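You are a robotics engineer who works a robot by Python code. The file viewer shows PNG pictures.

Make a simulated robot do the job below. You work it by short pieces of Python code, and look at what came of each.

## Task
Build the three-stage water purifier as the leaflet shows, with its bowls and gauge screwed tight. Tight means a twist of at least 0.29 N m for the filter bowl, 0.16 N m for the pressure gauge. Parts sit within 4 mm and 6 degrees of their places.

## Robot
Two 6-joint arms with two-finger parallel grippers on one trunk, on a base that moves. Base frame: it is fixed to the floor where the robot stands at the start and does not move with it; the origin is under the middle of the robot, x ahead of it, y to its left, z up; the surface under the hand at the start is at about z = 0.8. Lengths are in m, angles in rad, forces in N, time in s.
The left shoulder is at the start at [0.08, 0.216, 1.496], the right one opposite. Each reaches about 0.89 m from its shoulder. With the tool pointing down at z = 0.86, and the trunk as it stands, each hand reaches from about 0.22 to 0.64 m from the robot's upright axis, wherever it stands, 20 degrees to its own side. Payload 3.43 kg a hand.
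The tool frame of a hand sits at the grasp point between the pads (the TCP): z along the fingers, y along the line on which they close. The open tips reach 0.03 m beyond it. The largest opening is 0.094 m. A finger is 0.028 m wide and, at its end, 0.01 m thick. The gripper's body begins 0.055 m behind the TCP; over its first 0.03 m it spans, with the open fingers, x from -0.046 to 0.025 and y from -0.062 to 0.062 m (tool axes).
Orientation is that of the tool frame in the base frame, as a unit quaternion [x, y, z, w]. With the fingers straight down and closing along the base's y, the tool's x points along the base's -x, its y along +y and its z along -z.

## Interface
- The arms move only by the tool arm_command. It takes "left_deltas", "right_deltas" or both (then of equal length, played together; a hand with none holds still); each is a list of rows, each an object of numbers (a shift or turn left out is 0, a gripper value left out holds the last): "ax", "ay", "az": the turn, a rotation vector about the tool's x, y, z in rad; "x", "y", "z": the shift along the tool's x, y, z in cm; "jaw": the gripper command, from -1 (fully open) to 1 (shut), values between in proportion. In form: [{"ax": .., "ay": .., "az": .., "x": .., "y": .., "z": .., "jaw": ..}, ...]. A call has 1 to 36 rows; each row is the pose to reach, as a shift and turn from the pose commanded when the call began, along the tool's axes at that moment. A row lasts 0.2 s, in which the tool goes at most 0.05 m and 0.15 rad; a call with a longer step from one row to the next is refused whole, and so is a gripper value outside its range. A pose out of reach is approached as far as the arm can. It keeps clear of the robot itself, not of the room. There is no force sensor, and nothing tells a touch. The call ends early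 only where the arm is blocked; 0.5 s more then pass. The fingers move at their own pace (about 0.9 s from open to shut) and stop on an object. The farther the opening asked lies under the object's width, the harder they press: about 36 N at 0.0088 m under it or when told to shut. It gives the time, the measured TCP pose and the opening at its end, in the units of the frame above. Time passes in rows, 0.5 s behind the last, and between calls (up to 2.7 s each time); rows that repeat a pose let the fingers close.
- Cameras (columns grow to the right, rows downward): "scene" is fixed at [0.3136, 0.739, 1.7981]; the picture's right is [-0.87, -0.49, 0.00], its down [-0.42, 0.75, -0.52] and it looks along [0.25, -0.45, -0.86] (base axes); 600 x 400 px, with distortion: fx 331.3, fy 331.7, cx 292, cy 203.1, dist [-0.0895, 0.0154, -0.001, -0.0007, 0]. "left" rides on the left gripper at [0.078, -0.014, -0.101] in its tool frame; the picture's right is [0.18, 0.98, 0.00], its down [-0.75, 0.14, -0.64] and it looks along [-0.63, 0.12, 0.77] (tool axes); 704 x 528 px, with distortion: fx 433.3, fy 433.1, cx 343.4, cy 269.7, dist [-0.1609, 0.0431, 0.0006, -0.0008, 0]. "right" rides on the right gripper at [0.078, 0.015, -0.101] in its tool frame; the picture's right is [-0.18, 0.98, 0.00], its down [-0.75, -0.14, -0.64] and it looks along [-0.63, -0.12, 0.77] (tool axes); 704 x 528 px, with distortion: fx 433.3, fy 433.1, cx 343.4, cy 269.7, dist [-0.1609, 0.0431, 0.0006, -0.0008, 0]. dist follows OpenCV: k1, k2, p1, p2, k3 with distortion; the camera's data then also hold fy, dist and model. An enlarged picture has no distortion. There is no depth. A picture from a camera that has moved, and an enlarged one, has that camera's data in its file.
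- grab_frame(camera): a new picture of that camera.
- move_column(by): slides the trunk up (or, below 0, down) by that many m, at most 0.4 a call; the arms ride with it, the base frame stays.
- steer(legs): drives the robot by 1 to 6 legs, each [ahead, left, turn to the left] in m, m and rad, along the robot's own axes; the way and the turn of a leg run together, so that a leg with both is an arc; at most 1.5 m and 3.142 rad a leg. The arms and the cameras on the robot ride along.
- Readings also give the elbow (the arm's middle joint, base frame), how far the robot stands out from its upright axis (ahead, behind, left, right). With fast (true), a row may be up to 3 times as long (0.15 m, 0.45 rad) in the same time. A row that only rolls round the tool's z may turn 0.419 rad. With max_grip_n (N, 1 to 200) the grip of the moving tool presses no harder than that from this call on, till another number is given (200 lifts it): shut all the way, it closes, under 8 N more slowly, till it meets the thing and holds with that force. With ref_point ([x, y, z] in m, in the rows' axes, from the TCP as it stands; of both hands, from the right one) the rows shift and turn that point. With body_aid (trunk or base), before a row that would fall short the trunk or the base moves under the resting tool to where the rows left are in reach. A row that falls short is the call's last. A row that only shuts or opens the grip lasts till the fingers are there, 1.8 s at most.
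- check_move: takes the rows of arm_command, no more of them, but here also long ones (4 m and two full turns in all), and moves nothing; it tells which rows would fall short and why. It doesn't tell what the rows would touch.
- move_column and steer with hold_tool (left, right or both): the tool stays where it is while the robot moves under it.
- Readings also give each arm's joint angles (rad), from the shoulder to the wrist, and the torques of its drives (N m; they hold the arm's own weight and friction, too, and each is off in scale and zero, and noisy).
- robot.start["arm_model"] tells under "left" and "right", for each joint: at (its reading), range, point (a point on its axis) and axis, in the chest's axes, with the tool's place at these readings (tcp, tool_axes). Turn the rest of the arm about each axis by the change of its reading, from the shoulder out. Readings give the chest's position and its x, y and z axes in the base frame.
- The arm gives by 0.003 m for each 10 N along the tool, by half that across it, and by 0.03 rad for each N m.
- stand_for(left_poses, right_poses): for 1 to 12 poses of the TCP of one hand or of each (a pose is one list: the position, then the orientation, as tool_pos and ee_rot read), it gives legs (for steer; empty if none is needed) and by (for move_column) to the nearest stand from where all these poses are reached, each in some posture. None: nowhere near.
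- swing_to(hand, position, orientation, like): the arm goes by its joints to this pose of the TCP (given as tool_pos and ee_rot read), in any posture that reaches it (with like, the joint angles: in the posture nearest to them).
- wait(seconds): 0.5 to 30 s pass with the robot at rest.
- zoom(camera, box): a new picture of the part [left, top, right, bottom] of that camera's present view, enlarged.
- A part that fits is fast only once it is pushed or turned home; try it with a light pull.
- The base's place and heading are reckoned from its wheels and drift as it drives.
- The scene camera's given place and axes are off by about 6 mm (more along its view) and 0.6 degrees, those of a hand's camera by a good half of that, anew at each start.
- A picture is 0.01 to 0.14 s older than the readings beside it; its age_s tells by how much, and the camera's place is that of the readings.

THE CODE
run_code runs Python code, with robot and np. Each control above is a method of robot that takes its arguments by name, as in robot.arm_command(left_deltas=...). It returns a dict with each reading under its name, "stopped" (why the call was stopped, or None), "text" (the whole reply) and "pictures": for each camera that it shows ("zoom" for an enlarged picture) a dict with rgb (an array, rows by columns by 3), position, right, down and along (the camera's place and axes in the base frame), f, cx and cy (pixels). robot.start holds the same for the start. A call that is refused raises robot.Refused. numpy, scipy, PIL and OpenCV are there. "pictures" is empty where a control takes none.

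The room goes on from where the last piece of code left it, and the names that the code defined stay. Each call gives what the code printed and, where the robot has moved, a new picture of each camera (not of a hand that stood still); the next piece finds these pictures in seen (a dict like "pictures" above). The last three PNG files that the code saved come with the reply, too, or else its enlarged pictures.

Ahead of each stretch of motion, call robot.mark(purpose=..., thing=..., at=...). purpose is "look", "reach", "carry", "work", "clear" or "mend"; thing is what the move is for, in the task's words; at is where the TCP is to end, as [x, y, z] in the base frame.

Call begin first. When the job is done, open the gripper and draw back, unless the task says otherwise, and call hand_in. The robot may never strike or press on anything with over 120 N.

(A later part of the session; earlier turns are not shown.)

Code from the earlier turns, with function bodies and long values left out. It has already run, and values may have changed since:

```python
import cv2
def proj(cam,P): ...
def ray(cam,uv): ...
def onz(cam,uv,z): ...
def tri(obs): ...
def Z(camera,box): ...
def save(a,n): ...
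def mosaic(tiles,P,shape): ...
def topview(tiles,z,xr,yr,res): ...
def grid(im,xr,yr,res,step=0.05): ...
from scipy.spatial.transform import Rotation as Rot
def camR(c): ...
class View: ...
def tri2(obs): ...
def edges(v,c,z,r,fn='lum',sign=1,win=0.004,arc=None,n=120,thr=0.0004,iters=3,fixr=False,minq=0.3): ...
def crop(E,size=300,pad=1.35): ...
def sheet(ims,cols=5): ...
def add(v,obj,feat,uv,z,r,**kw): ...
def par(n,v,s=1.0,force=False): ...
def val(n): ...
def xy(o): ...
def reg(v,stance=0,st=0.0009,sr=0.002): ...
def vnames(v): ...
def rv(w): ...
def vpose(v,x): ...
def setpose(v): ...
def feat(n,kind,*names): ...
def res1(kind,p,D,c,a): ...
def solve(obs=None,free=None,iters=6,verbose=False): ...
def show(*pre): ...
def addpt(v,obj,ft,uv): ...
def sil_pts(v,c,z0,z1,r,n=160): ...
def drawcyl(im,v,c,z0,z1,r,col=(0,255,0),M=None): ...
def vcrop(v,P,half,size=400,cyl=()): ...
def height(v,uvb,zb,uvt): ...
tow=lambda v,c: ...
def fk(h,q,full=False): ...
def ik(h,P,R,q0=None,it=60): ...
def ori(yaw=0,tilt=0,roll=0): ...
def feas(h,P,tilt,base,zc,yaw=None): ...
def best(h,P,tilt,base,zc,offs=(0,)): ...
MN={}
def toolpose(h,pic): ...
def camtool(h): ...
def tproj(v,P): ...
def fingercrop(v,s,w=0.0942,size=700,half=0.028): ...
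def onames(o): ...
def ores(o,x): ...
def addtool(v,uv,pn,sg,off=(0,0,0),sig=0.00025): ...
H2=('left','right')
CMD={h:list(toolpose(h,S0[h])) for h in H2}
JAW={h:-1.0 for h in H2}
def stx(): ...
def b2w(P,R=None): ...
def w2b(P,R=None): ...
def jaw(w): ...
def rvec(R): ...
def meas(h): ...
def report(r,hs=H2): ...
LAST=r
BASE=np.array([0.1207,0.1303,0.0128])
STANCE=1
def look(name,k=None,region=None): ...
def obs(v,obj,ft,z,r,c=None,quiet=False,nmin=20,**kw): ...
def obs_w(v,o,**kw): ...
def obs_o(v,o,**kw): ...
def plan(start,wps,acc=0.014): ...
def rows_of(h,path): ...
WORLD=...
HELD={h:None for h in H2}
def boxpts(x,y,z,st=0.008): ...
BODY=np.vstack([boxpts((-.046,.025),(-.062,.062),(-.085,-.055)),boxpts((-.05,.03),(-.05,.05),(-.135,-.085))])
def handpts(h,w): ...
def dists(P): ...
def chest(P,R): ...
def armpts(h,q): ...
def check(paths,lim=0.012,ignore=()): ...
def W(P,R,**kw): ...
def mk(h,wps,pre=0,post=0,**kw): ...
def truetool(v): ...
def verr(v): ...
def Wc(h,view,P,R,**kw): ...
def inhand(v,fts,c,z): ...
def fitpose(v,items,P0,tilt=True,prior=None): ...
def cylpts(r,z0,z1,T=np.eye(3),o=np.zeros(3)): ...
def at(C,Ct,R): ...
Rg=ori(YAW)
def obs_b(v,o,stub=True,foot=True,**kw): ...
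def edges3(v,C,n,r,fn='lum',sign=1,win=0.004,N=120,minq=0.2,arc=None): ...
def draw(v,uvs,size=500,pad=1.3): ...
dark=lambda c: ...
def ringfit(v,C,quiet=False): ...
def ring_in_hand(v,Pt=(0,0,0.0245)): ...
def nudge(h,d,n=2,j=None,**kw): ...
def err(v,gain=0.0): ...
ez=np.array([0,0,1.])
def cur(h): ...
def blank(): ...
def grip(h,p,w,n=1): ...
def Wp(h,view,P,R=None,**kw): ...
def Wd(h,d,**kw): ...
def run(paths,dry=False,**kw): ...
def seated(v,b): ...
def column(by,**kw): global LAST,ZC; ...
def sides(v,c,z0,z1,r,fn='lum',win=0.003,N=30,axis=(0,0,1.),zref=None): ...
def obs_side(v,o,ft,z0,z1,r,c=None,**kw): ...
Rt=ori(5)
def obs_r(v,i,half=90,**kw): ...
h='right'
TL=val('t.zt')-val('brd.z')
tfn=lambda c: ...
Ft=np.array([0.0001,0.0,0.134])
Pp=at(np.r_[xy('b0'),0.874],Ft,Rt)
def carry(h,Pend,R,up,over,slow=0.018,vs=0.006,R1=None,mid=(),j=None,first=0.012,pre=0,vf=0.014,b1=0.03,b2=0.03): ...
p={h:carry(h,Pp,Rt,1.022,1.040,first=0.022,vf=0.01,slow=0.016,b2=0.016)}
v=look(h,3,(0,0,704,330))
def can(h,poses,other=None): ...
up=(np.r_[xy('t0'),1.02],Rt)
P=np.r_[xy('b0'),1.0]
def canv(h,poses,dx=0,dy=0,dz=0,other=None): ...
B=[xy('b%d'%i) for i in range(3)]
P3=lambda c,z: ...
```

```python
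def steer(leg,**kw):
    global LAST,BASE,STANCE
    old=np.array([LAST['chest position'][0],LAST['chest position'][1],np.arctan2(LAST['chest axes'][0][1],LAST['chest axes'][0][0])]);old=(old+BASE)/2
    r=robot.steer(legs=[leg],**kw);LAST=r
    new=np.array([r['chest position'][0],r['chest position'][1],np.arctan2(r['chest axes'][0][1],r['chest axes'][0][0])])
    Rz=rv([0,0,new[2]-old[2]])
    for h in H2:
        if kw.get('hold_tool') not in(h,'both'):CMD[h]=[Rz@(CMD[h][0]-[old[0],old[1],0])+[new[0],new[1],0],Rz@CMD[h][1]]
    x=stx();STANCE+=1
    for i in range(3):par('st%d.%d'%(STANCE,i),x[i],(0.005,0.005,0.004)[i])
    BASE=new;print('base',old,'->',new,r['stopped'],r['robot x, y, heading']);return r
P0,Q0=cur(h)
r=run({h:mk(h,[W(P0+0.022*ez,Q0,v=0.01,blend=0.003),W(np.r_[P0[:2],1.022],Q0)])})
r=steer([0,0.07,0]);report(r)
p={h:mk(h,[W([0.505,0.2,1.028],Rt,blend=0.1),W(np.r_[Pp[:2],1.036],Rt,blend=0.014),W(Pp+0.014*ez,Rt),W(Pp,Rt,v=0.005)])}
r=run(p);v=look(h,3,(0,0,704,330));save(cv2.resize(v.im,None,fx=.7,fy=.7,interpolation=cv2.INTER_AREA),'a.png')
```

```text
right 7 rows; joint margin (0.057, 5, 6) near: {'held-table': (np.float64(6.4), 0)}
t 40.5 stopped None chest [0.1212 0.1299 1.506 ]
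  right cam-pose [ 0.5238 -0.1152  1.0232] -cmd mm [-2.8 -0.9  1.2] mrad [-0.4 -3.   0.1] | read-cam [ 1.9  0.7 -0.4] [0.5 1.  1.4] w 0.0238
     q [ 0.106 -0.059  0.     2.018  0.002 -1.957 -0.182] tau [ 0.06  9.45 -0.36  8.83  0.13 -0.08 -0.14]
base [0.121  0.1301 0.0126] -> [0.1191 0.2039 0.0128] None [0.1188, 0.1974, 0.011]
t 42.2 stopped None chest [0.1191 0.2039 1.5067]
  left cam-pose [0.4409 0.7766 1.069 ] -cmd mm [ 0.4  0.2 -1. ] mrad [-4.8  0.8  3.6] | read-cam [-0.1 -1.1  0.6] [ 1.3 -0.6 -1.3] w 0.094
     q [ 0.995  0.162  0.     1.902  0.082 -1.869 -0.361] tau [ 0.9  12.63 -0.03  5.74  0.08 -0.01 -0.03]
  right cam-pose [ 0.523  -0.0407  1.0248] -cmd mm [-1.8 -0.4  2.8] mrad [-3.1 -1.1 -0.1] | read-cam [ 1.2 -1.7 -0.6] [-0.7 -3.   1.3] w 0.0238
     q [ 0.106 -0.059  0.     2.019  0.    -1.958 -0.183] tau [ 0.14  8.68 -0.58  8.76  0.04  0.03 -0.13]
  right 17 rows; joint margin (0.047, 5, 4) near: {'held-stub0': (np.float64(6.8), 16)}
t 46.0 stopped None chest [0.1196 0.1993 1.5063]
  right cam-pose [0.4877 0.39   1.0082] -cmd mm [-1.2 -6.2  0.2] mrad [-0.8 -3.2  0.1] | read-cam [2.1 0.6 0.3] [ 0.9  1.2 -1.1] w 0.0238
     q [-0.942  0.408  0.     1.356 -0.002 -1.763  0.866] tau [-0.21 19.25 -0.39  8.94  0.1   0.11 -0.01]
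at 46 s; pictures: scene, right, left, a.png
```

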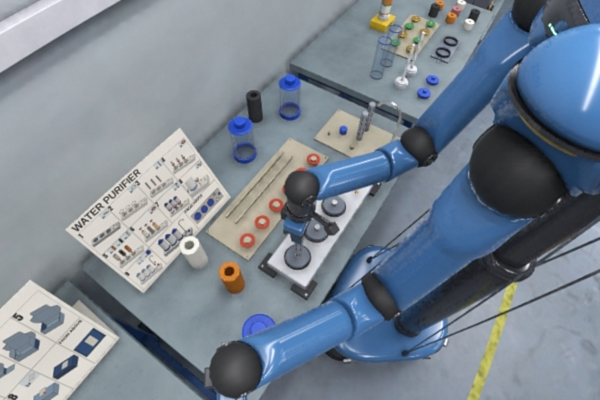

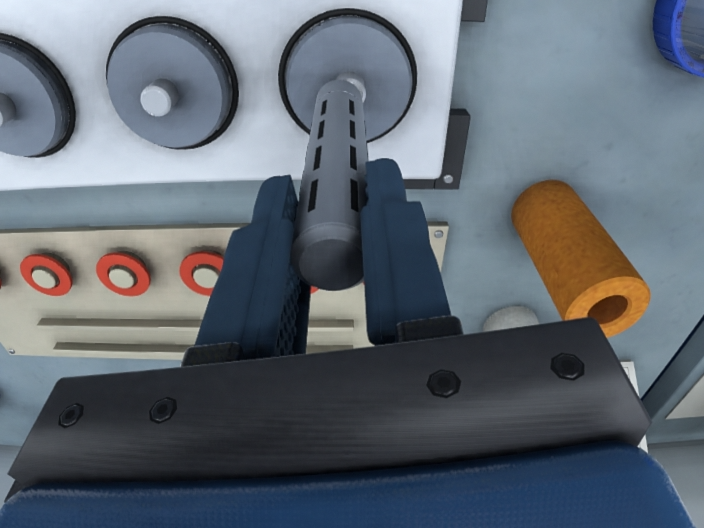

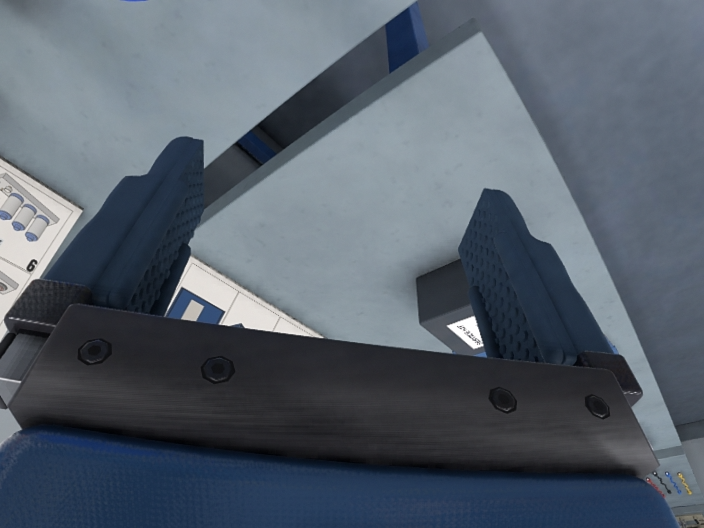

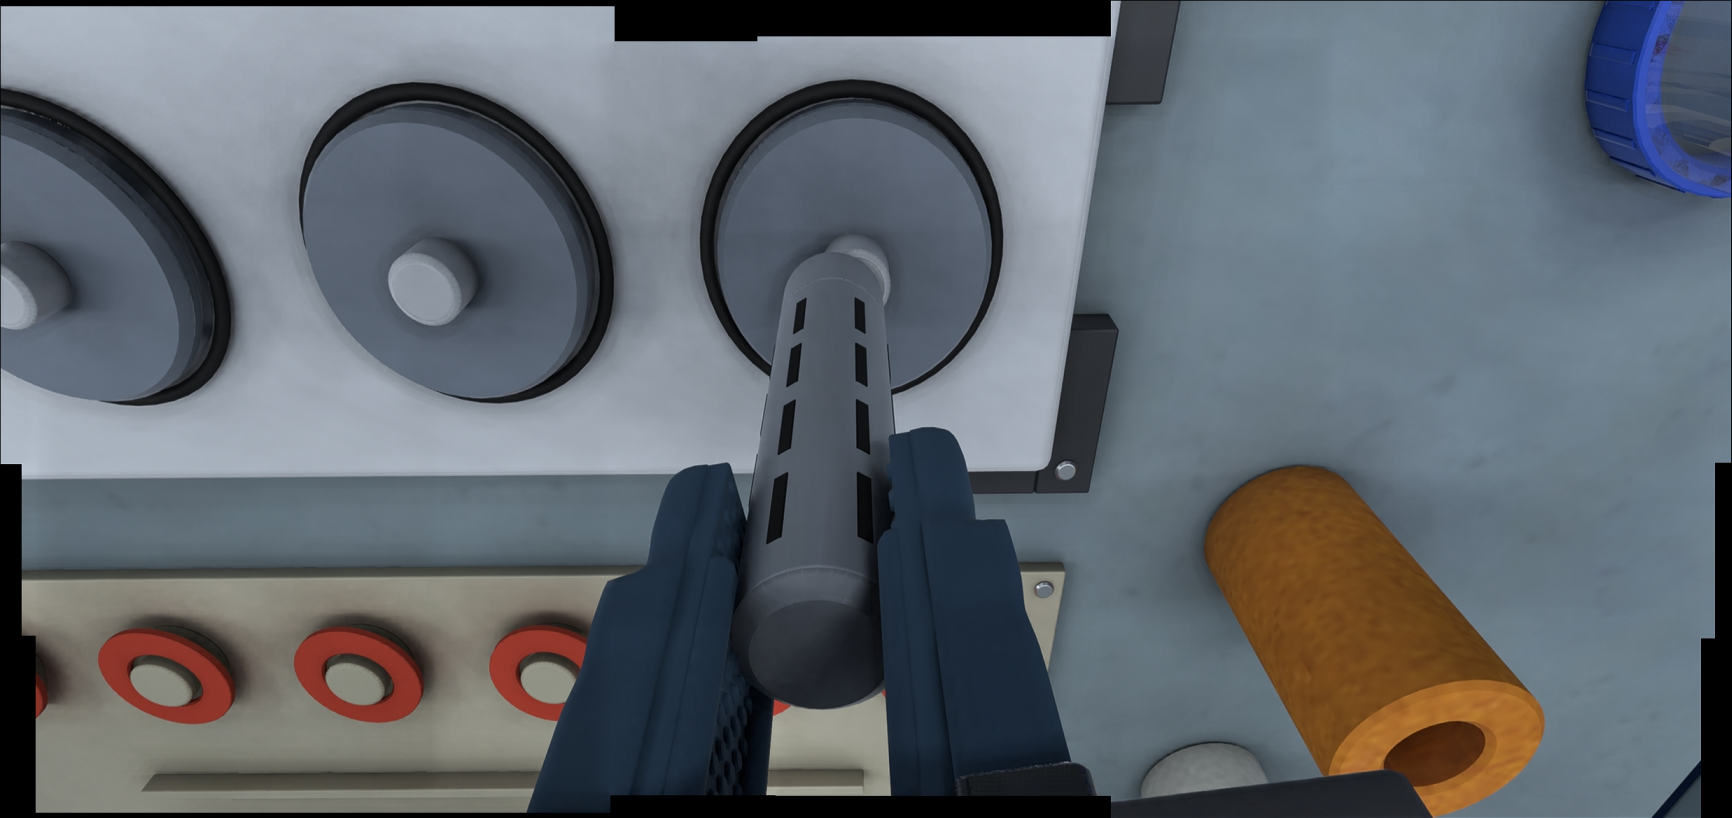

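```python
BASE=np.array([0.1196,0.1993,0.0126])
for hh in H2:CMD[hh][0]=CMD[hh][0]+[0.0005,-0.0046,0]
ims=[]
def obs_bt(v,o,half=70,**kw): return obs(v,o,'bosstop',val('boss.z'),val('boss.rt'),sign=1,arc=(tow(v,xy(o)),half),win=0.0015,**kw)
def obs_st(v,o,**kw): return obs(v,o,'stubtop',val('stub.z'),val('stub.r'),sign=1,arc=(180+tow(v,xy(o)),75),win=0.003,**kw)
obs_r(v,0,half=120);obs_r(v,1);obs_r(v,2);obs_st(v,'b1')
for o in('w2','w3'):obs_w(v,o,quiet=True)
solve();obs_bt(v,'b0');obs_bt(v,'b1');solve();verr(v);err(v);show('st2')
def tube_foot(v,Ft,fn='lum',sign=-1):
    P,R=truetool(v);F=P+R@Ft;e=edges(v,F,F[2],0.0125,fn=fn,sign=sign,arc=(tow(v,F),80),win=0.002,fixr=True,minq=0.15)
    ims.append(crop(e,250));F=np.r_[e['c'],F[2]];print('foot',F,'r %.4f n %d'%(e['r'],e['n']),'in tool',R.T@(F-P));return F,R.T@(F-P)
F,Ft2=tube_foot(v,Ft);print('off',(F[:2]-xy('b0'))*1e3,'tool axis',truetool(v)[1][:,2]);save(sheet(ims,5),'a.png')
```

```text
right r0 rout d mm [-2.2 -0.1] r 0.0418 n 120 rms 0.03
  right r1 rout d mm [-2.1  0. ] r 0.0418 n 120 rms 0.03
  right r2 rout d mm [-2.2  0.5] r 0.0417 n 100 rms 0.06
  right b1 stubtop d mm [-2.1  0. ] r 0.0089 n 120 rms 0.01
solved 264 rms mm 0.095 bad [('v2', 'sFL', 'tool', 0.4)]
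  right b0 bosstop d mm [0.1 0. ] r 0.0350 n 119 rms 0.03
  right b1 bosstop d mm [0. 0.] r 0.0350 n 120 rms 0.02
solved 264 rms mm 0.095 bad [('v2', 'sFL', 'tool', 0.4)]
  view err mm/mrad [ 0.1 -0.   0.4  2.3  1.2  0. ]
  true-cmd mm [-1.7 -1.4  0.5] mrad [ 1.6 -2.   0.1]
st2.0=-0.0009(1.2)  st2.1=-0.0030(1.2)  st2.2=-0.0020(2.2)
foot [0.4867 0.3877 0.8745] r 0.0125 n 74 in tool [0.0005 0.0003 0.134 ]
off [ 0.9614 -6.1862] tool axis [ 0.002   0.0016 -1.    ]
at 46 s; pictures: a.png
```

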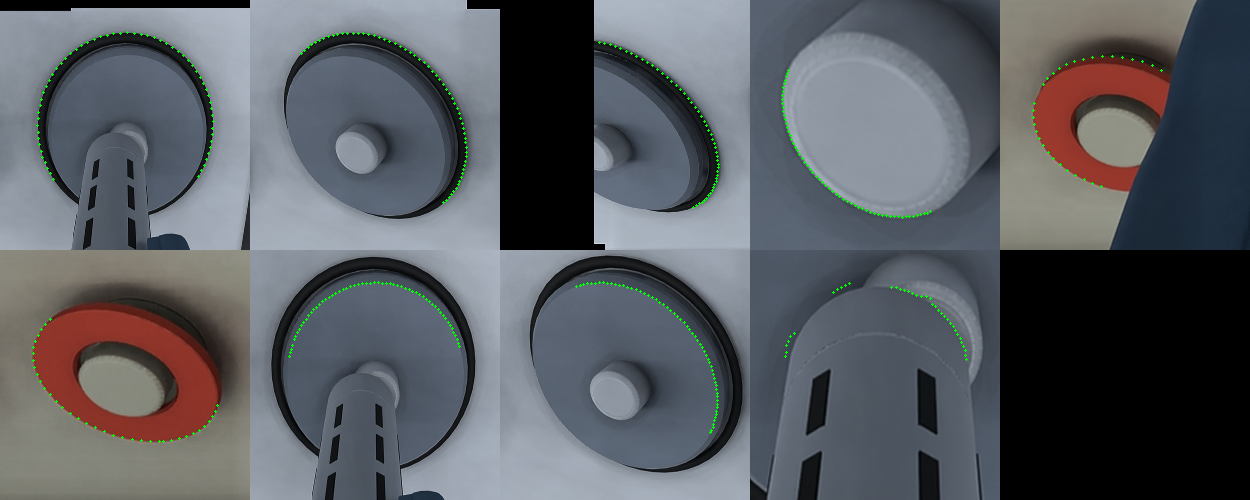

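```python
err(v,0.7)
chroma=lambda c:(c[...,2]-c[...,0])/(c.sum(-1)+20)*300
ims=[];F,Ft=tube_foot(v,Ft,fn=chroma,sign=-1)
d=np.r_[xy('b0'),0.871]-F
r=run({h:mk(h,[Wd(h,d,v=0.003)])})
def boss_view(h,i,others=()):
    v=look(h,3,(120,0,580,200) if not others else (0,0,704,200));obs_r(v,i,half=110,quiet=True)
    for j in others:obs_r(v,j,quiet=True)
    solve();obs_bt(v,'b%d'%i,quiet=True);solve();verr(v);err(v);return v
v=boss_view(h,0,(1,));F,Ft=tube_foot(v,Ft,fn=chroma);print('off',(F[:2]-xy('b0'))*1e3);save(sheet(ims,5),'a.png')
```

```text
true-cmd mm [-1.7 -1.4  0.5] mrad [ 1.6 -2.   0.1]
foot [0.4867 0.3887 0.8745] r 0.0125 n 74 in tool [0.0005 0.0013 0.134 ]
  right 3 rows; joint margin (0.253, 5, 0) near: {'held-stub0': (np.float64(3.8), 2)}
t 46.9 stopped None chest [0.1194 0.1995 1.5063]
  right cam-pose [0.4866 0.3967 1.005 ] -cmd mm [-0.6  0.9  0.1] mrad [-0.1 -0.  -1.1] | read-cam [-0.2  0.8  1.4] [ 1.1 -0.5  0. ] w 0.0238
     q [-0.953  0.417  0.     1.333 -0.002 -1.749  0.876] tau [ 0.21 19.71 -0.45  8.05  0.18  0.11 -0.15]
solved 270 rms mm 0.095 bad [('v2', 'sFL', 'tool', 0.4)]
solved 270 rms mm 0.094 bad [('v2', 'sFL', 'tool', 0.4)]
  view err mm/mrad [-0.5 -0.4  0.7 -0.4  0.1  0.4]
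  true-cmd mm [-1.1  0.6  0.8] mrad [-0.5  0.1 -0.7]
foot [0.4848 0.3937 0.8717] r 0.0125 n 88 in tool [0.0003 0.0007 0.134 ]
off [-0.9888 -0.1417]
at 47 s; pictures: scene, right, a.png
```

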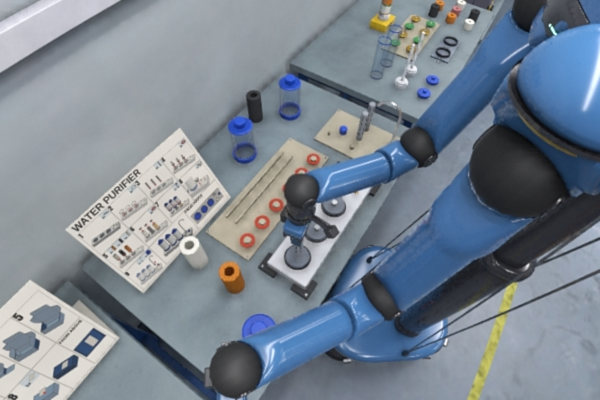

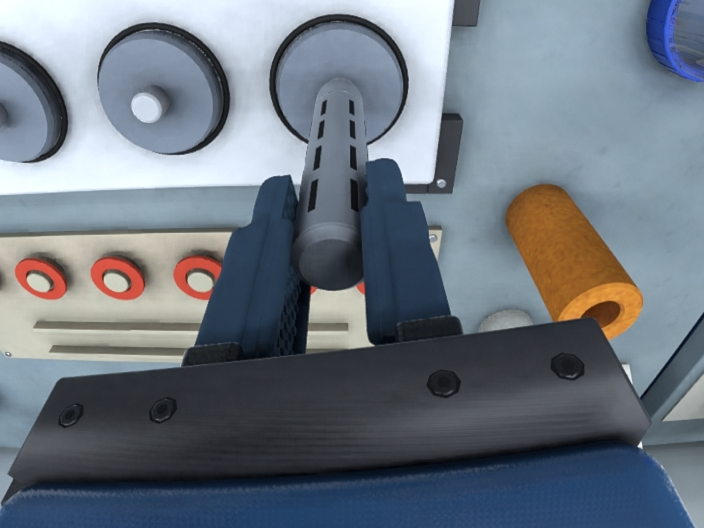

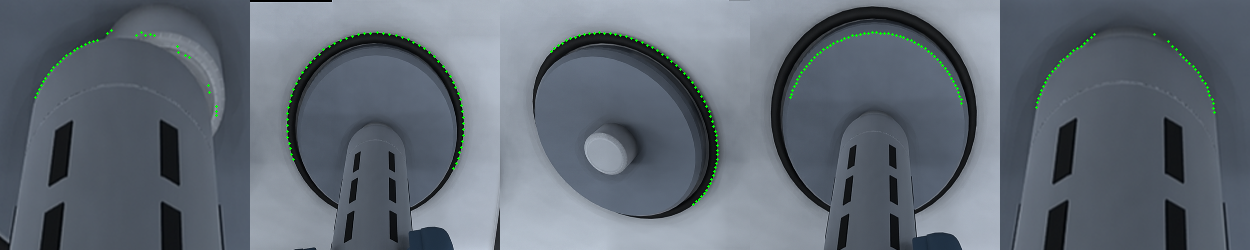

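```python
d=np.r_[xy('b0'),val('boss.z')-0.0015]-F;d[0]*=0.7
robot.mark(purpose='work',thing='first core tube',at=(CMD[h][0]+d).tolist())
r=run({h:mk(h,[Wd(h,[d[0],d[1],-0.002],v=0.003,blend=0.001),Wd(h,d,v=0.004)])})
ims=[];v=boss_view(h,0,(1,));P,R=truetool(v);print('foot if not slipped',(P+R@Ft-np.r_[xy('b0'),val('boss.z')])*1e3)
F,Ft3=tube_foot(v,Ft,fn=chroma);print('off',(F[:2]-xy('b0'))*1e3);save(sheet(ims,5),'a.png')
vs=View('scene',6,(250,215,350,290));save(vs.im,'b.png')
```

```text
right 6 rows; joint margin (0.274, 5, 0) near: {'held-stub0': (np.float64(2.3), 4), 'held-b0': (np.float64(-1.9), 5)}
t 48.4 stopped None chest [0.1184 0.2004 1.5069]
  right cam-pose [0.4883 0.397  0.9872] -cmd mm [0.4 1.1 3.6] mrad [-3.5 -1.9 -0.6] | read-cam [-1.3 -0.  -1. ] [ 0.6 -0.8 -0.5] w 0.0238
     q [-0.953  0.419  0.     1.271 -0.003 -1.689  0.876] tau [-0.08 15.95 -0.61  7.38  0.23  0.12 -0.14]
solved 276 rms mm 0.094 bad [('v2', 'sFL', 'tool', 0.4)]
solved 276 rms mm 0.094 bad [('v2', 'sFL', 'tool', 0.4)]
  view err mm/mrad [-0.9  0.2 -0.8  0.6  1.1  0.2]
  true-cmd mm [-0.6  1.3  2.7] mrad [-2.9 -0.8 -0.4]
foot if not slipped [-0.1608  0.5805  0.351 ]
foot [0.4863 0.3936 0.8523] r 0.0125 n 101 in tool [-0.0003 -0.0002  0.134 ]
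off [ 0.5076 -0.2296]
at 48 s; pictures: scene, right, a.png, b.png
```

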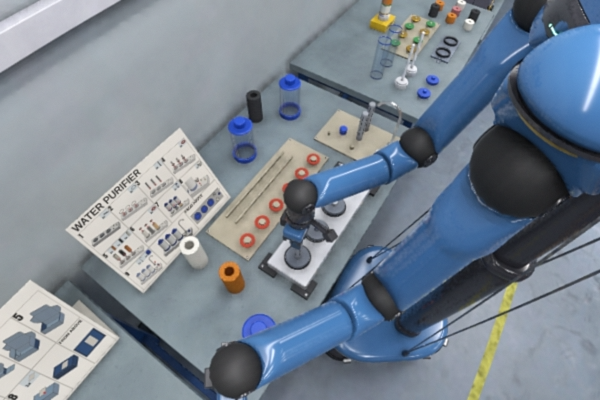

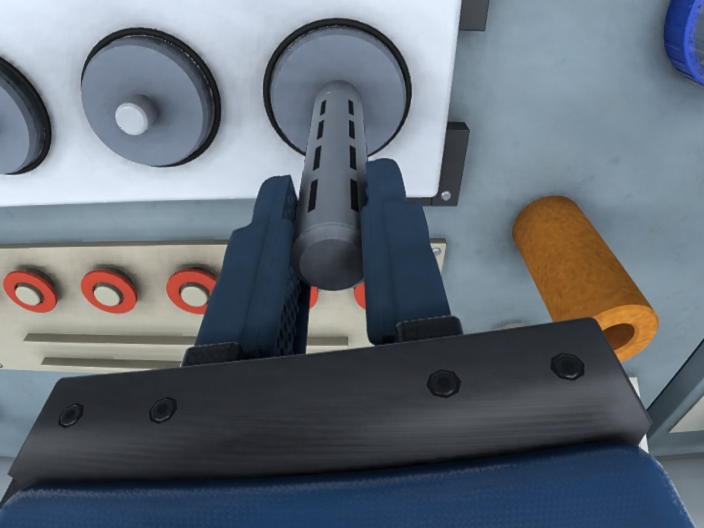

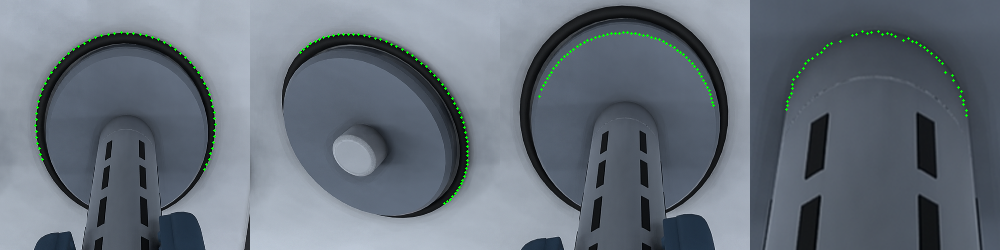

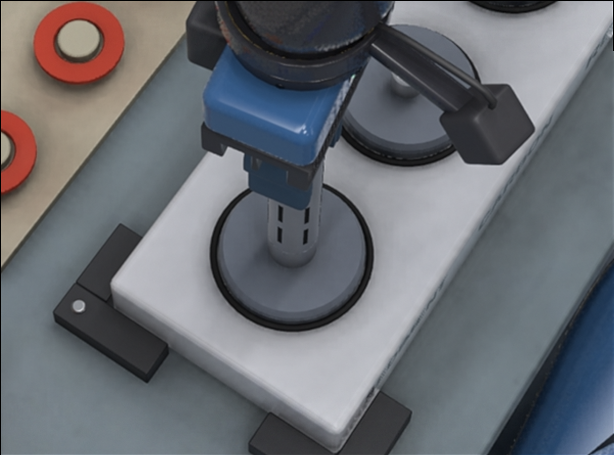

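```python
P0,Q0=CMD[h];j=JAW[h]
r=run({h:[(P0+[0,0,dz],Q0,j) for dz in(-0.0015,-0.003,-0.003,0.0005,0.003,0.0042)]})
ims=[];v=boss_view(h,0,(1,));P,R=truetool(v);print('foot if not slipped',(P+R@Ft-np.r_[xy('b0'),val('boss.z')])*1e3)
F,Ft3=tube_foot(v,Ft,fn=chroma);print('off',(F[:2]-xy('b0'))*1e3);save(sheet(ims,5),'a.png')
```

```text
right 6 rows; joint margin (0.318, 5, 5) near: {'held-b0': (np.float64(-4.9), 1), 'held-stub0': (np.float64(2.6), 1), 'held-housing': (np.float64(10.6), 1)}
t 49.7 stopped None chest [0.1203 0.2001 1.5077]
  right cam-pose [0.4884 0.3969 0.9872] -cmd mm [ 0.4  1.  -0.7] mrad [-2.7 -1.6 -0.4] | read-cam [-1.4  0.1 -1. ] [-0.2 -1.1 -0.7] w 0.0238
     q [-0.953  0.419  0.     1.274 -0.003 -1.689  0.876] tau [ 0.41 22.88 -0.36 10.67  0.12 -0.09 -0.16]
solved 282 rms mm 0.093 bad [('v2', 'sFL', 'tool', 0.4)]
solved 282 rms mm 0.093 bad [('v2', 'sFL', 'tool', 0.4)]
  view err mm/mrad [-0.7  0.2 -0.7  0.4  0.9  0.2]
  true-cmd mm [-0.4  1.2 -1.4] mrad [-2.2 -0.8 -0.2]
foot if not slipped [-0.1962  0.6112  0.4543]
foot [0.4862 0.3936 0.8524] r 0.0125 n 92 in tool [-0.0002 -0.0002  0.134 ]
off [ 0.4152 -0.2415]
at 50 s; pictures: scene, a.png
```

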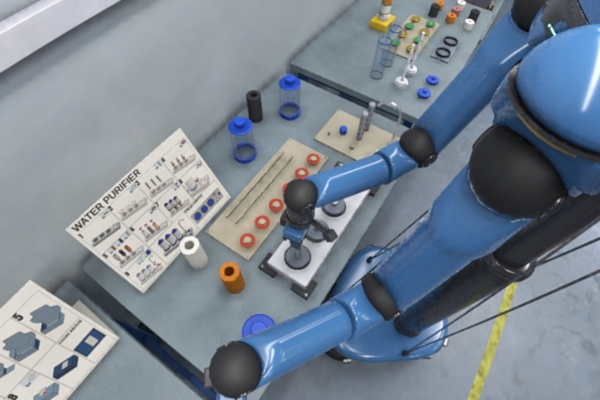

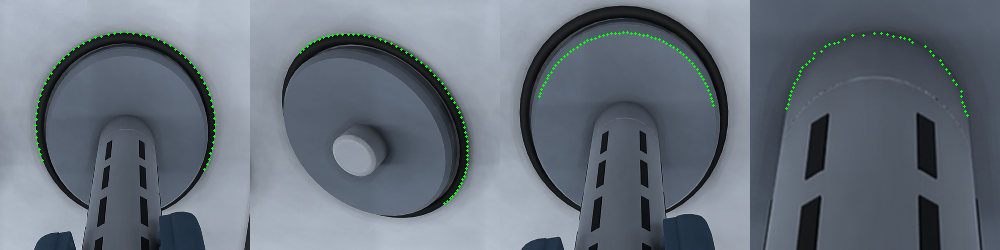

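```python
TZ=val('boss.z')+TL+0.0004;WORLD['tube0']=(*xy('b0'),0.0125,0.8,TZ)
def clear(h,P,R,w,ignore=(),parts=None):
    out=(9,)
    for n,p_ in handpts(h,w).items():
        if parts and n not in parts:continue
        for o,d in dists(p_@R.T+P).items():
            if o not in ignore:out=min(out,(round(float(d.min())*1e3,1),n,o))
    return out
for t in('t1','t2'):
    for yw in(-60,-45,-30,-15,-5,10,30,45,60,75):
        print(t,yw,[clear('right',np.r_[xy(t),val('t.zt')+dz]+ori(yw)@[-0.003,0,0],ori(yw),0.044,('t1',t)if t=='t2' else(t,)) for dz in(0.0,0.008)])
```

```text
t1 -60 [(-2.0, 'finger', 'arch15'), (-2.2, 'body', 'arch12')]
t1 -45 [(-2.3, 'body', 'arch14'), (1.2, 'body', 'arch14')]
t1 -30 [(1.8, 'finger', 't2'), (1.8, 'finger', 't2')]
t1 -15 [(4.8, 'finger', 't2'), (4.8, 'finger', 't2')]
t1 -5 [(-0.4, 'cam', 'arch6'), (5.7, 'cam', 'arch7')]
t1 10 [(-0.2, 'cam', 'arch7'), (4.1, 'finger', 't2')]
t1 30 [(4.8, 'cam', 'arch7'), (8.4, 'body', 'arch14')]
t1 45 [(1.3, 'body', 'arch15'), (3.6, 'body', 'arch14')]
t1 60 [(-2.5, 'body', 'arch14'), (-2.4, 'body', 'arch13')]
t1 75 [(-3.2, 'body', 'arch14'), (-3.0, 'finger', 'arch13')]
t2 -60 [(9,), (9,)]
t2 -45 [(-0.9, 'cam', 'arch9'), (5.3, 'cam', 'arch8')]
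t2 -30 [(-1.8, 'cam', 'arch9'), (5.0, 'cam', 'arch8')]
t2 -15 [(-2.0, 'cam', 'arch8'), (5.0, 'cam', 'arch8')]
t2 -5 [(8.1, 'body', 'arch15'), (9,)]
t2 10 [(-3.2, 'body', 'arch14'), (-0.1, 'body', 'arch13')]
t2 30 [(0.1, 'body', 'arch14'), (0.9, 'body', 'arch13')]
t2 45 [(-1.7, 'body', 'arch14'), (-0.4, 'body', 'arch13')]
t2 60 [(-3.5, 'body', 'arch13'), (-3.5, 'body', 'arch13')]
t2 75 [(-2.0, 'body', 'arch11'), (-2.0, 'body', 'arch11')]
at 50 s; pictures: none, as the robot has not moved
```

```python
def handpts(h,w):
    F=[boxpts((-.014,.014),(s*w/2,s*(w/2+.010)),(0.012,.03),0.004) for s in(-1,1)]+[boxpts((-.016,.016),(s*w/2,s*(w/2+.018)),(-.055,0.012),0.005) for s in(-1,1)]
    cam=MN[h][0]+boxpts((-.018,.018),(-.018,.018),(-.035,.002),0.005)@MN[h][1].T
    return dict(finger=np.vstack(F),body=BODY,cam=cam)
BODY=np.vstack([boxpts((-.046,.025),(-.062,.062),(-.085,-.055),0.005),boxpts((-.05,.03),(-.05,.05),(-.135,-.085))])
def clear(h,P,R,w,ignore=()):
    out=[]
    for n,p_ in handpts(h,w).items():
        out.append(min((round(float(d.min())*1e3,1),o) for o,d in dists(p_@R.T+P).items() if o not in ignore))
    return out
for t,yws in(('t1',(-35,-25,-15,-5,20,30)),('t2',(-90,-75,-60,-5,0))):
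    for yw in yws:
        print(t,yw,[clear('right',np.r_[xy(t),val('t.zt')+dz]+ori(yw)@[-dx,0,0],ori(yw),0.040,('t1',t)if t=='t2' else(t,)) for dz,dx in((0.004,0.005),(0.010,0.005))])
```

```text
t1 -35 [[(4.5, 't2'), (4.5, 'arch14'), (39.4, 'arch9')], [(4.5, 't2'), (5.5, 'arch14'), (42.7, 'arch9')]]
t1 -25 [[(6.0, 't2'), (7.7, 'arch15'), (28.9, 'arch8')], [(6.0, 't2'), (8.9, 'arch14'), (31.8, 'arch8')]]
t1 -15 [[(8.8, 't2'), (9.8, 'arch15'), (16.7, 'arch7')], [(8.8, 't2'), (11.7, 'arch14'), (19.3, 'arch7')]]
t1 -5 [[(9.9, 't2'), (11.2, 'arch15'), (4.5, 'arch7')], [(9.9, 't2'), (13.2, 'arch14'), (10.3, 'arch7')]]
t1 20 [[(9.4, 't2'), (10.8, 'arch15'), (4.2, 'arch7')], [(9.4, 't2'), (12.5, 'arch14'), (10.2, 'arch7')]]
t1 30 [[(13.4, 't2'), (9.0, 'arch15'), (8.3, 'arch7')], [(13.4, 't2'), (10.3, 'arch14'), (12.5, 'arch7')]]
t2 -90 [[(40.2, 'arch15'), (29.1, 'arch11'), (47.4, 'arch12')], [(40.2, 'arch15'), (30.9, 'arch10'), (51.0, 'arch12')]]
t2 -75 [[(46.4, 'arch15'), (37.5, 'arch15'), (32.7, 'arch12')], [(46.4, 'arch15'), (38.3, 'arch14'), (36.4, 'arch11')]]
t2 -60 [[(50.8, 'arch15'), (39.2, 'arch15'), (17.7, 'arch10')], [(50.8, 'arch15'), (40.4, 'arch15'), (21.1, 'arch10')]]
t2 -5 [[(23.5, 'arch15'), (11.3, 'arch15'), (14.7, 'arch7')], [(23.5, 'arch15'), (13.4, 'arch14'), (17.4, 'arch7')]]
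t2 0 [[(21.5, 'arch15'), (7.3, 'arch15'), (21.5, 'arch7')], [(21.5, 'arch15'), (8.7, 'arch14'), (23.4, 'arch7')]]
at 50 s; pictures: none, as the robot has not moved
```

```python
robot.mark(purpose='clear',thing='first core tube',at=(CMD[h][0]+[0,0,0.04]).tolist())
r=run({h:[(CMD[h][0]+[0,0,-0.0012],CMD[h][1],jaw(0.040))]*2},quiet=True);HELD[h]=None
R1=ori(-12);Pg=np.r_[xy('t1'),val('t.zt')+0.008]+R1@[-0.005,0,0];P0,Q0=cur(h)
p={h:mk(h,[W(np.r_[P0[:2],1.032],Q0,blend=0.012),W([0.53,0.1,1.02],ori(-5),blend=0.1),W(Pg+0.052*ez,R1,blend=0.015),W(Pg+0.034*ez,R1,v=0.007)])}
robot.mark(purpose='reach',thing='second core tube',at=w2b(Pg).tolist())
r=run(p);v=look(h);ims=[]
def tube_obs(v,ts,ws=('w5',)):
    for o in ws:obs_w(v,o,quiet=True)
    for o in ts:
        t=tow(v,xy(o));obs(v,o,'tbot',val('brd.z'),0.0125,sign=0,arc=(t,60),win=0.003,fn=tfn)
        obs(v,o,'tflat',val('t.zt'),0.0096,sign=0,arc=(t,100),win=0.0018)
tube_obs(v,('t1','t2'));solve();verr(v);err(v)
P,R=truetool(v);print('tube top in tool',R.T@(np.r_[xy('t1'),val('t.zt')]-P));save(sheet(ims,5),'a.png');save(v.im,'b.png')
```

```text
right 20 rows; joint margin (0.069, 5, 8) near: {'finger-tube0': (np.float64(6.4), 0)}
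t 54.9 stopped None chest [0.1201 0.1989 1.506 ]
  right cam-pose [ 0.5224 -0.1743  0.9873] -cmd mm [-1.7 -0.1  1.4] mrad [1.  0.7 5. ] | read-cam [ 0.2 -1.1  0.2] [ 0.9 -1.  -1.4] w 0.04
     q [ 0.473  0.016  0.     1.822  0.002 -1.838 -0.257] tau [-0.03 10.32 -0.25  8.68  0.09  0.04 -0.09]
  right t1 tbot d mm [0.9 0.3] r 0.0126 n 120 rms 0.04
  right t1 tflat d mm [0.5 0.3] r 0.0093 n 111 rms 0.13
  right t2 tbot d mm [0.8 0.2] r 0.0126 n 120 rms 0.06
  right t2 tflat d mm [0.8 0.3] r 0.0095 n 94 rms 0.03
solved 288 rms mm 0.093 bad [('v2', 'sFL', 'tool', 0.4)]
  view err mm/mrad [-0.4  0.   0.3 -0.8 -1.  -0.5]
  true-cmd mm [-2.  -0.2  1.8] mrad [ 0.2 -0.3  4.5]
tube top in tool [0.0025 0.0008 0.0437]
at 55 s; pictures: scene, right, a.png, b.png
```

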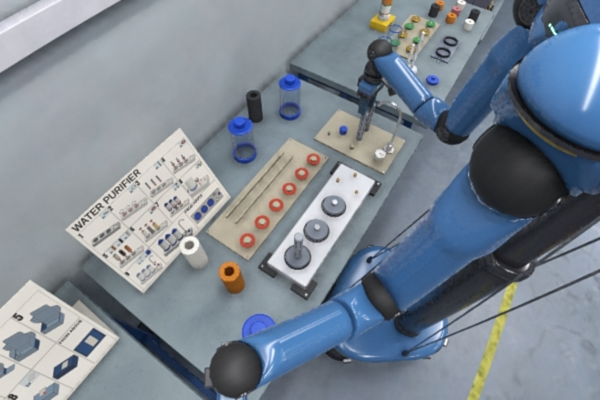

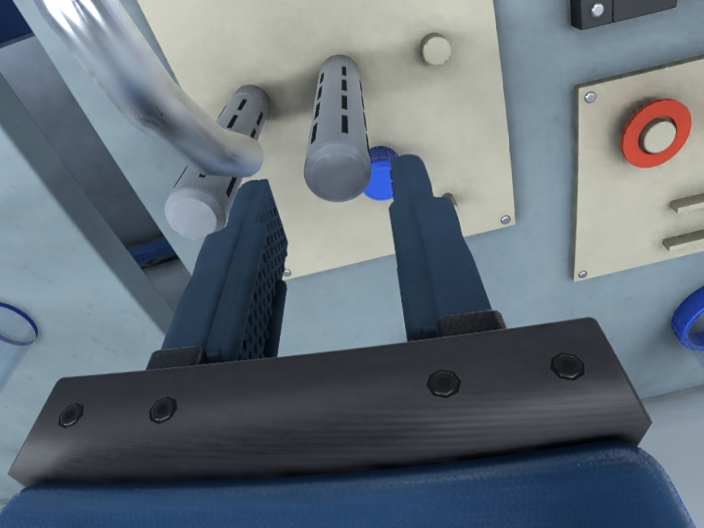

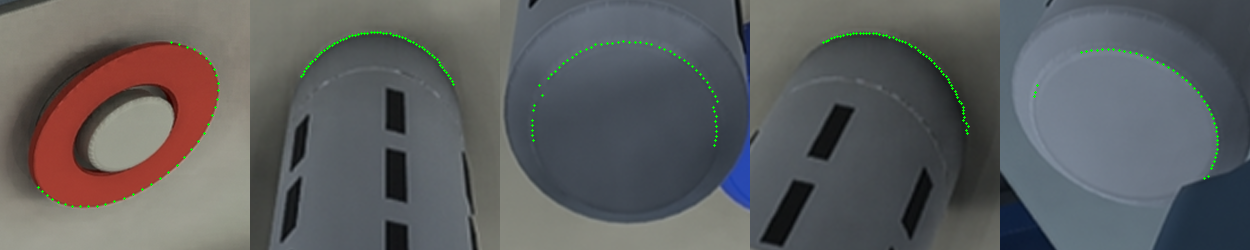

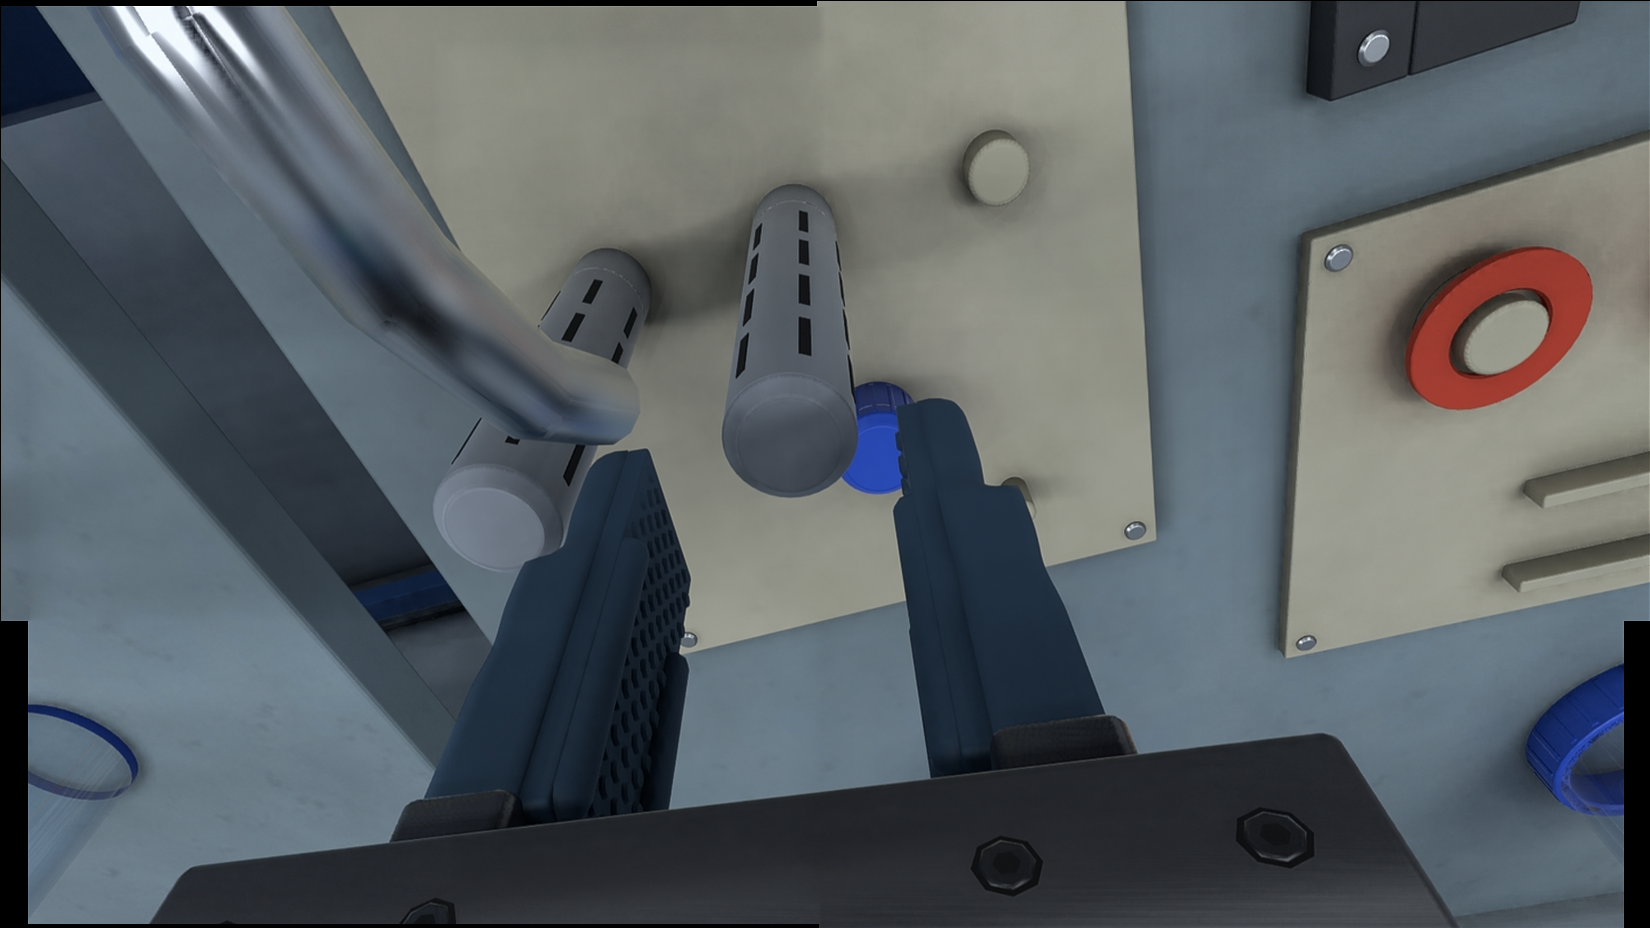

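```python
vT1=v;err(v,0.4);del WORLD['t1']
Pg=np.r_[xy('t1'),val('t.zt')+0.008]+R1@[-0.0045,0,0]
r=run({h:grip(h,mk(h,[Wp(h,v,Pg+0.018*ez,v=0.009,blend=0.008),Wp(h,v,Pg,v=0.009)]),0.014)})
def gripped_tube(t,others):
    v=look(h,2,(0,0,704,264));obs_w(v,'w5',quiet=True) if others is not None else None
    for o in (t,)+tuple(others or ()):obs(v,o,'tbot',val('brd.z'),0.0125,sign=0,arc=(tow(v,xy(o)),60),win=0.003,fn=tfn)
    solve();err(v);P,R=truetool(v);Ft=R.T@(np.r_[xy(t),val('brd.z')]-P);print('tube foot in tool',Ft);return Ft
ims=[];Ft=gripped_tube('t1',('t2',))
assert 0.022<r['right_gripper_width']<0.026
HELD[h]=dict(w=0.024,pts=cylpts(0.0125,-0.137,0,o=Ft))
Pp=at(np.r_[xy('b1'),0.8725],Ft,R1)
p={h:carry(h,Pp,R1,1.01,1.036,first=0.014,vf=0.01,slow=0.012,vs=0.005,b2=0.012,mid=[W([0.535,0.15,1.028],R1,blend=0.08)])}
robot.mark(purpose='carry',thing='second core tube',at=w2b(Pp-0.021*ez).tolist())
r=run(p);ims=[];v=boss_view(h,1,(2,));F,Ft=tube_foot(v,Ft,fn=chroma);print('off',(F[:2]-xy('b1'))*1e3);save(sheet(ims,5),'a.png')
```

```text
true-cmd mm [-2.  -0.2  1.8] mrad [ 0.2 -0.3  4.5]
  right 6 rows; joint margin (0.197, 5, 0) near: {'finger-t2': (np.float64(9.8), 4)}
t 57.0 stopped None chest [0.1201 0.1988 1.506 ]
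  right cam-pose [ 0.5279 -0.1736  0.9535] -cmd mm [2.4 0.3 2.6] mrad [ 2.3 -0.8  2.7] | read-cam [ 0.  -0.6 -0.7] [-0.2  2.7 -0.8] w 0.0235
     q [ 0.466  0.017  0.     1.712  0.002 -1.73  -0.25 ] tau [ 0.26 10.52 -0.55  8.47  0.06  0.04 -0.03]
  right t1 tbot d mm [1.2 0.5] r 0.0126 n 120 rms 0.03
  right t2 tbot d mm [1.  0.6] r 0.0124 n 120 rms 0.06
solved 294 rms mm 0.093 bad [('v2', 'sFL', 'tool', 0.41)]
  true-cmd mm [ 1.8 -0.   2.5] mrad [0.9 0.9 2.8]
tube foot in tool [ 0.0072 -0.0007  0.1468]
  right 19 rows; joint margin (0.052, 5, 11) near: {'held-table': (np.float64(6.1), 0), 'held-stub1': (np.float64(5.5), 18)}
t 61.1 stopped None chest [0.1201 0.199  1.506 ]
  right cam-pose [0.4882 0.2882 1.0214] -cmd mm [2.4 1.5 2.1] mrad [ 0.5 -0.4  3.3] | read-cam [-0.7 -0.2 -3.4] [ 1.7  2.2 -0.3] w 0.0235
     q [-0.801  0.188  0.     1.71   0.002 -1.899  1.018] tau [ 0.02 13.89 -0.51  8.71  0.1   0.08 -0.12]
solved 300 rms mm 0.093 bad [('v2', 'sFL', 'tool', 0.42)]
solved 300 rms mm 0.092 bad [('v2', 'sFL', 'tool', 0.42)]
  view err mm/mrad [-0.1  0.2 -1.1  0.9  0.4  0.2]
  true-cmd mm [2.2 1.9 1. ] mrad [ 1.4 -0.   3.5]
foot [0.4782 0.2864 0.8735] r 0.0125 n 100 in tool [ 0.0074 -0.0007  0.1468]
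off [1.9396 2.1054]
at 61 s; pictures: scene, right, a.png
```

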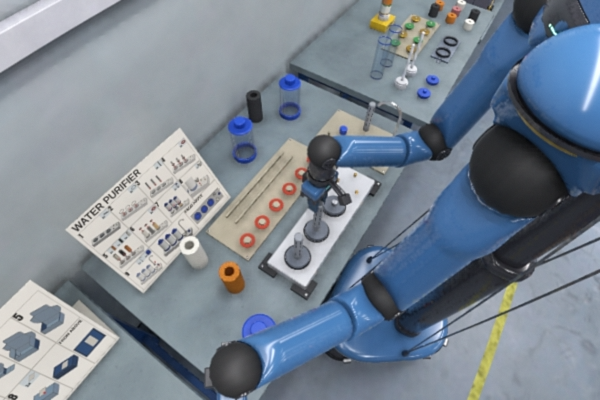

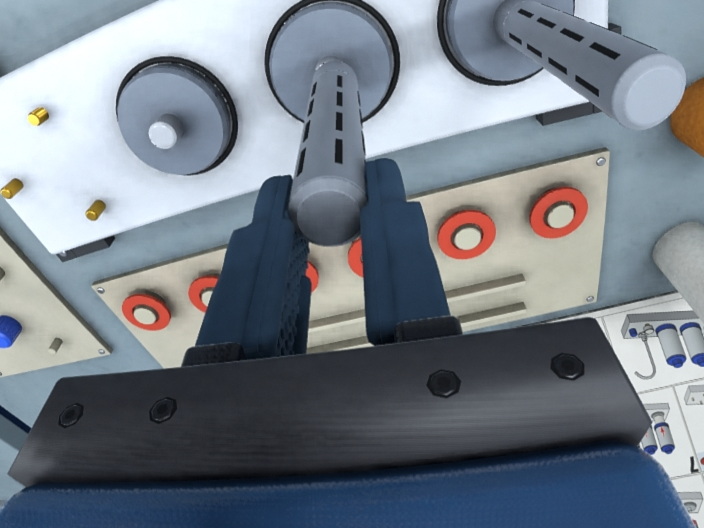

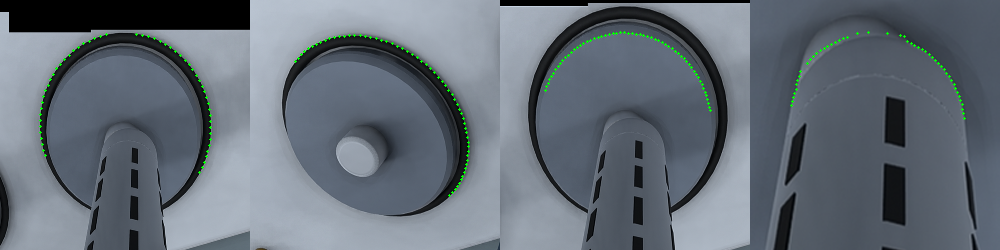

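```python
def align(h,C,target,dz,g=0.55,v=0.003):
    d=np.r_[(np.asarray(target)-C[:2]),dz];n=np.linalg.norm(d[:2]);d[:2]*=max(g*n,n-0.003)/max(n,1e-9)
    return run({h:mk(h,[Wd(h,d,v=v)])},quiet=True)
r=align(h,F,xy('b1'),-0.0025)
ims=[];v=boss_view(h,1,(2,));F,Ft=tube_foot(v,Ft,fn=chroma);print('off',(F[:2]-xy('b1'))*1e3);save(sheet(ims,5),'a.png')
```

```text
solved 306 rms mm 0.092 bad [('v2', 'sFL', 'tool', 0.41)]
solved 306 rms mm 0.092 bad [('v2', 'sFL', 'tool', 0.41)]
  view err mm/mrad [-0.   0.2  0.2  0.7 -0.1 -1.1]
  true-cmd mm [2.4 1.6 0.8] mrad [-0.8  0.3  3.9]
foot [0.4778 0.2847 0.8708] r 0.0125 n 81 in tool [ 0.0068 -0.0006  0.1468]
off [1.5612 0.4237]
at 62 s; pictures: scene, a.png
```

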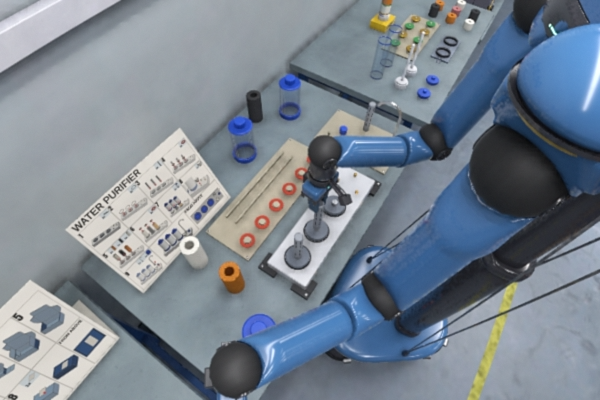

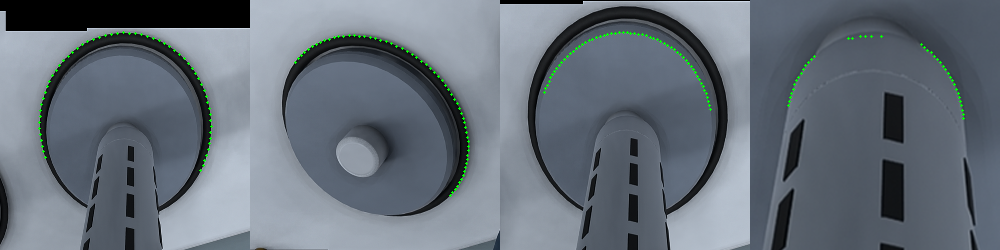

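```python
def push_home(h,F,target,zseat,g=0.7,over=0.004,pull=0.0017,v=0.004):
    d=np.r_[(np.asarray(target)-F[:2])*g,zseat-F[2]]
    p=mk(h,[Wd(h,[d[0],d[1],-0.002],v=0.003,blend=0.001),Wd(h,d-over*ez,v=v)]);P,Q,j=p[-1]
    p+=[(P,Q,j),(P+(over*0.6)*ez,Q,j),(P+(over+pull*0.5)*ez,Q,j),(P+(over+pull)*ez,Q,j)]
    return run({h:p})
robot.mark(purpose='work',thing='second core tube',at=(CMD[h][0]-0.019*ez).tolist())
r=push_home(h,F,xy('b1'),val('boss.z')+0.0004)
ims=[];v=boss_view(h,1,(2,));P,R=truetool(v);print('foot if not slipped',(P+R@Ft-np.r_[xy('b1'),val('boss.z')])*1e3)
F,Ft3=tube_foot(v,Ft,fn=chroma);print('off',(F[:2]-xy('b1'))*1e3);save(sheet(ims,5),'a.png')
```

```text
right 10 rows; joint margin (0.125, 5, 0) near: {'held-stub1': (np.float64(0.8), 1), 'held-b1': (np.float64(-4.0), 5), 'held-housing': (np.float64(11.5), 5)}
t 64.1 stopped None chest [0.1199 0.1992 1.5071]
  right cam-pose [0.4861 0.2855 0.9983] -cmd mm [ 2.4  0.3 -1.7] mrad [-0.5  1.   2.3] | read-cam [-1.  -0.3  1.6] [2.7 0.8 0.6] w 0.0235
     q [-0.801  0.169  0.     1.672  0.002 -1.84   1.019] tau [ 0.28 15.9  -0.53 10.54  0.17 -0.12 -0.11]
solved 312 rms mm 0.091 bad [('v2', 'sFL', 'tool', 0.42)]
solved 312 rms mm 0.091 bad [('v2', 'sFL', 'tool', 0.42)]
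  view err mm/mrad [-0.2  0.7  0.8  0.5 -0.1  1. ]
  true-cmd mm [ 2.3  1.1 -0.9] mrad [-0.   0.9  3.3]
foot if not slipped [ 0.2576 -0.1805  0.3689]
foot [0.4768 0.2839 0.8523] r 0.0125 n 95 in tool [ 0.0065 -0.0007  0.1468]
off [ 0.5793 -0.3409]
at 64 s; pictures: scene, right, a.png
```

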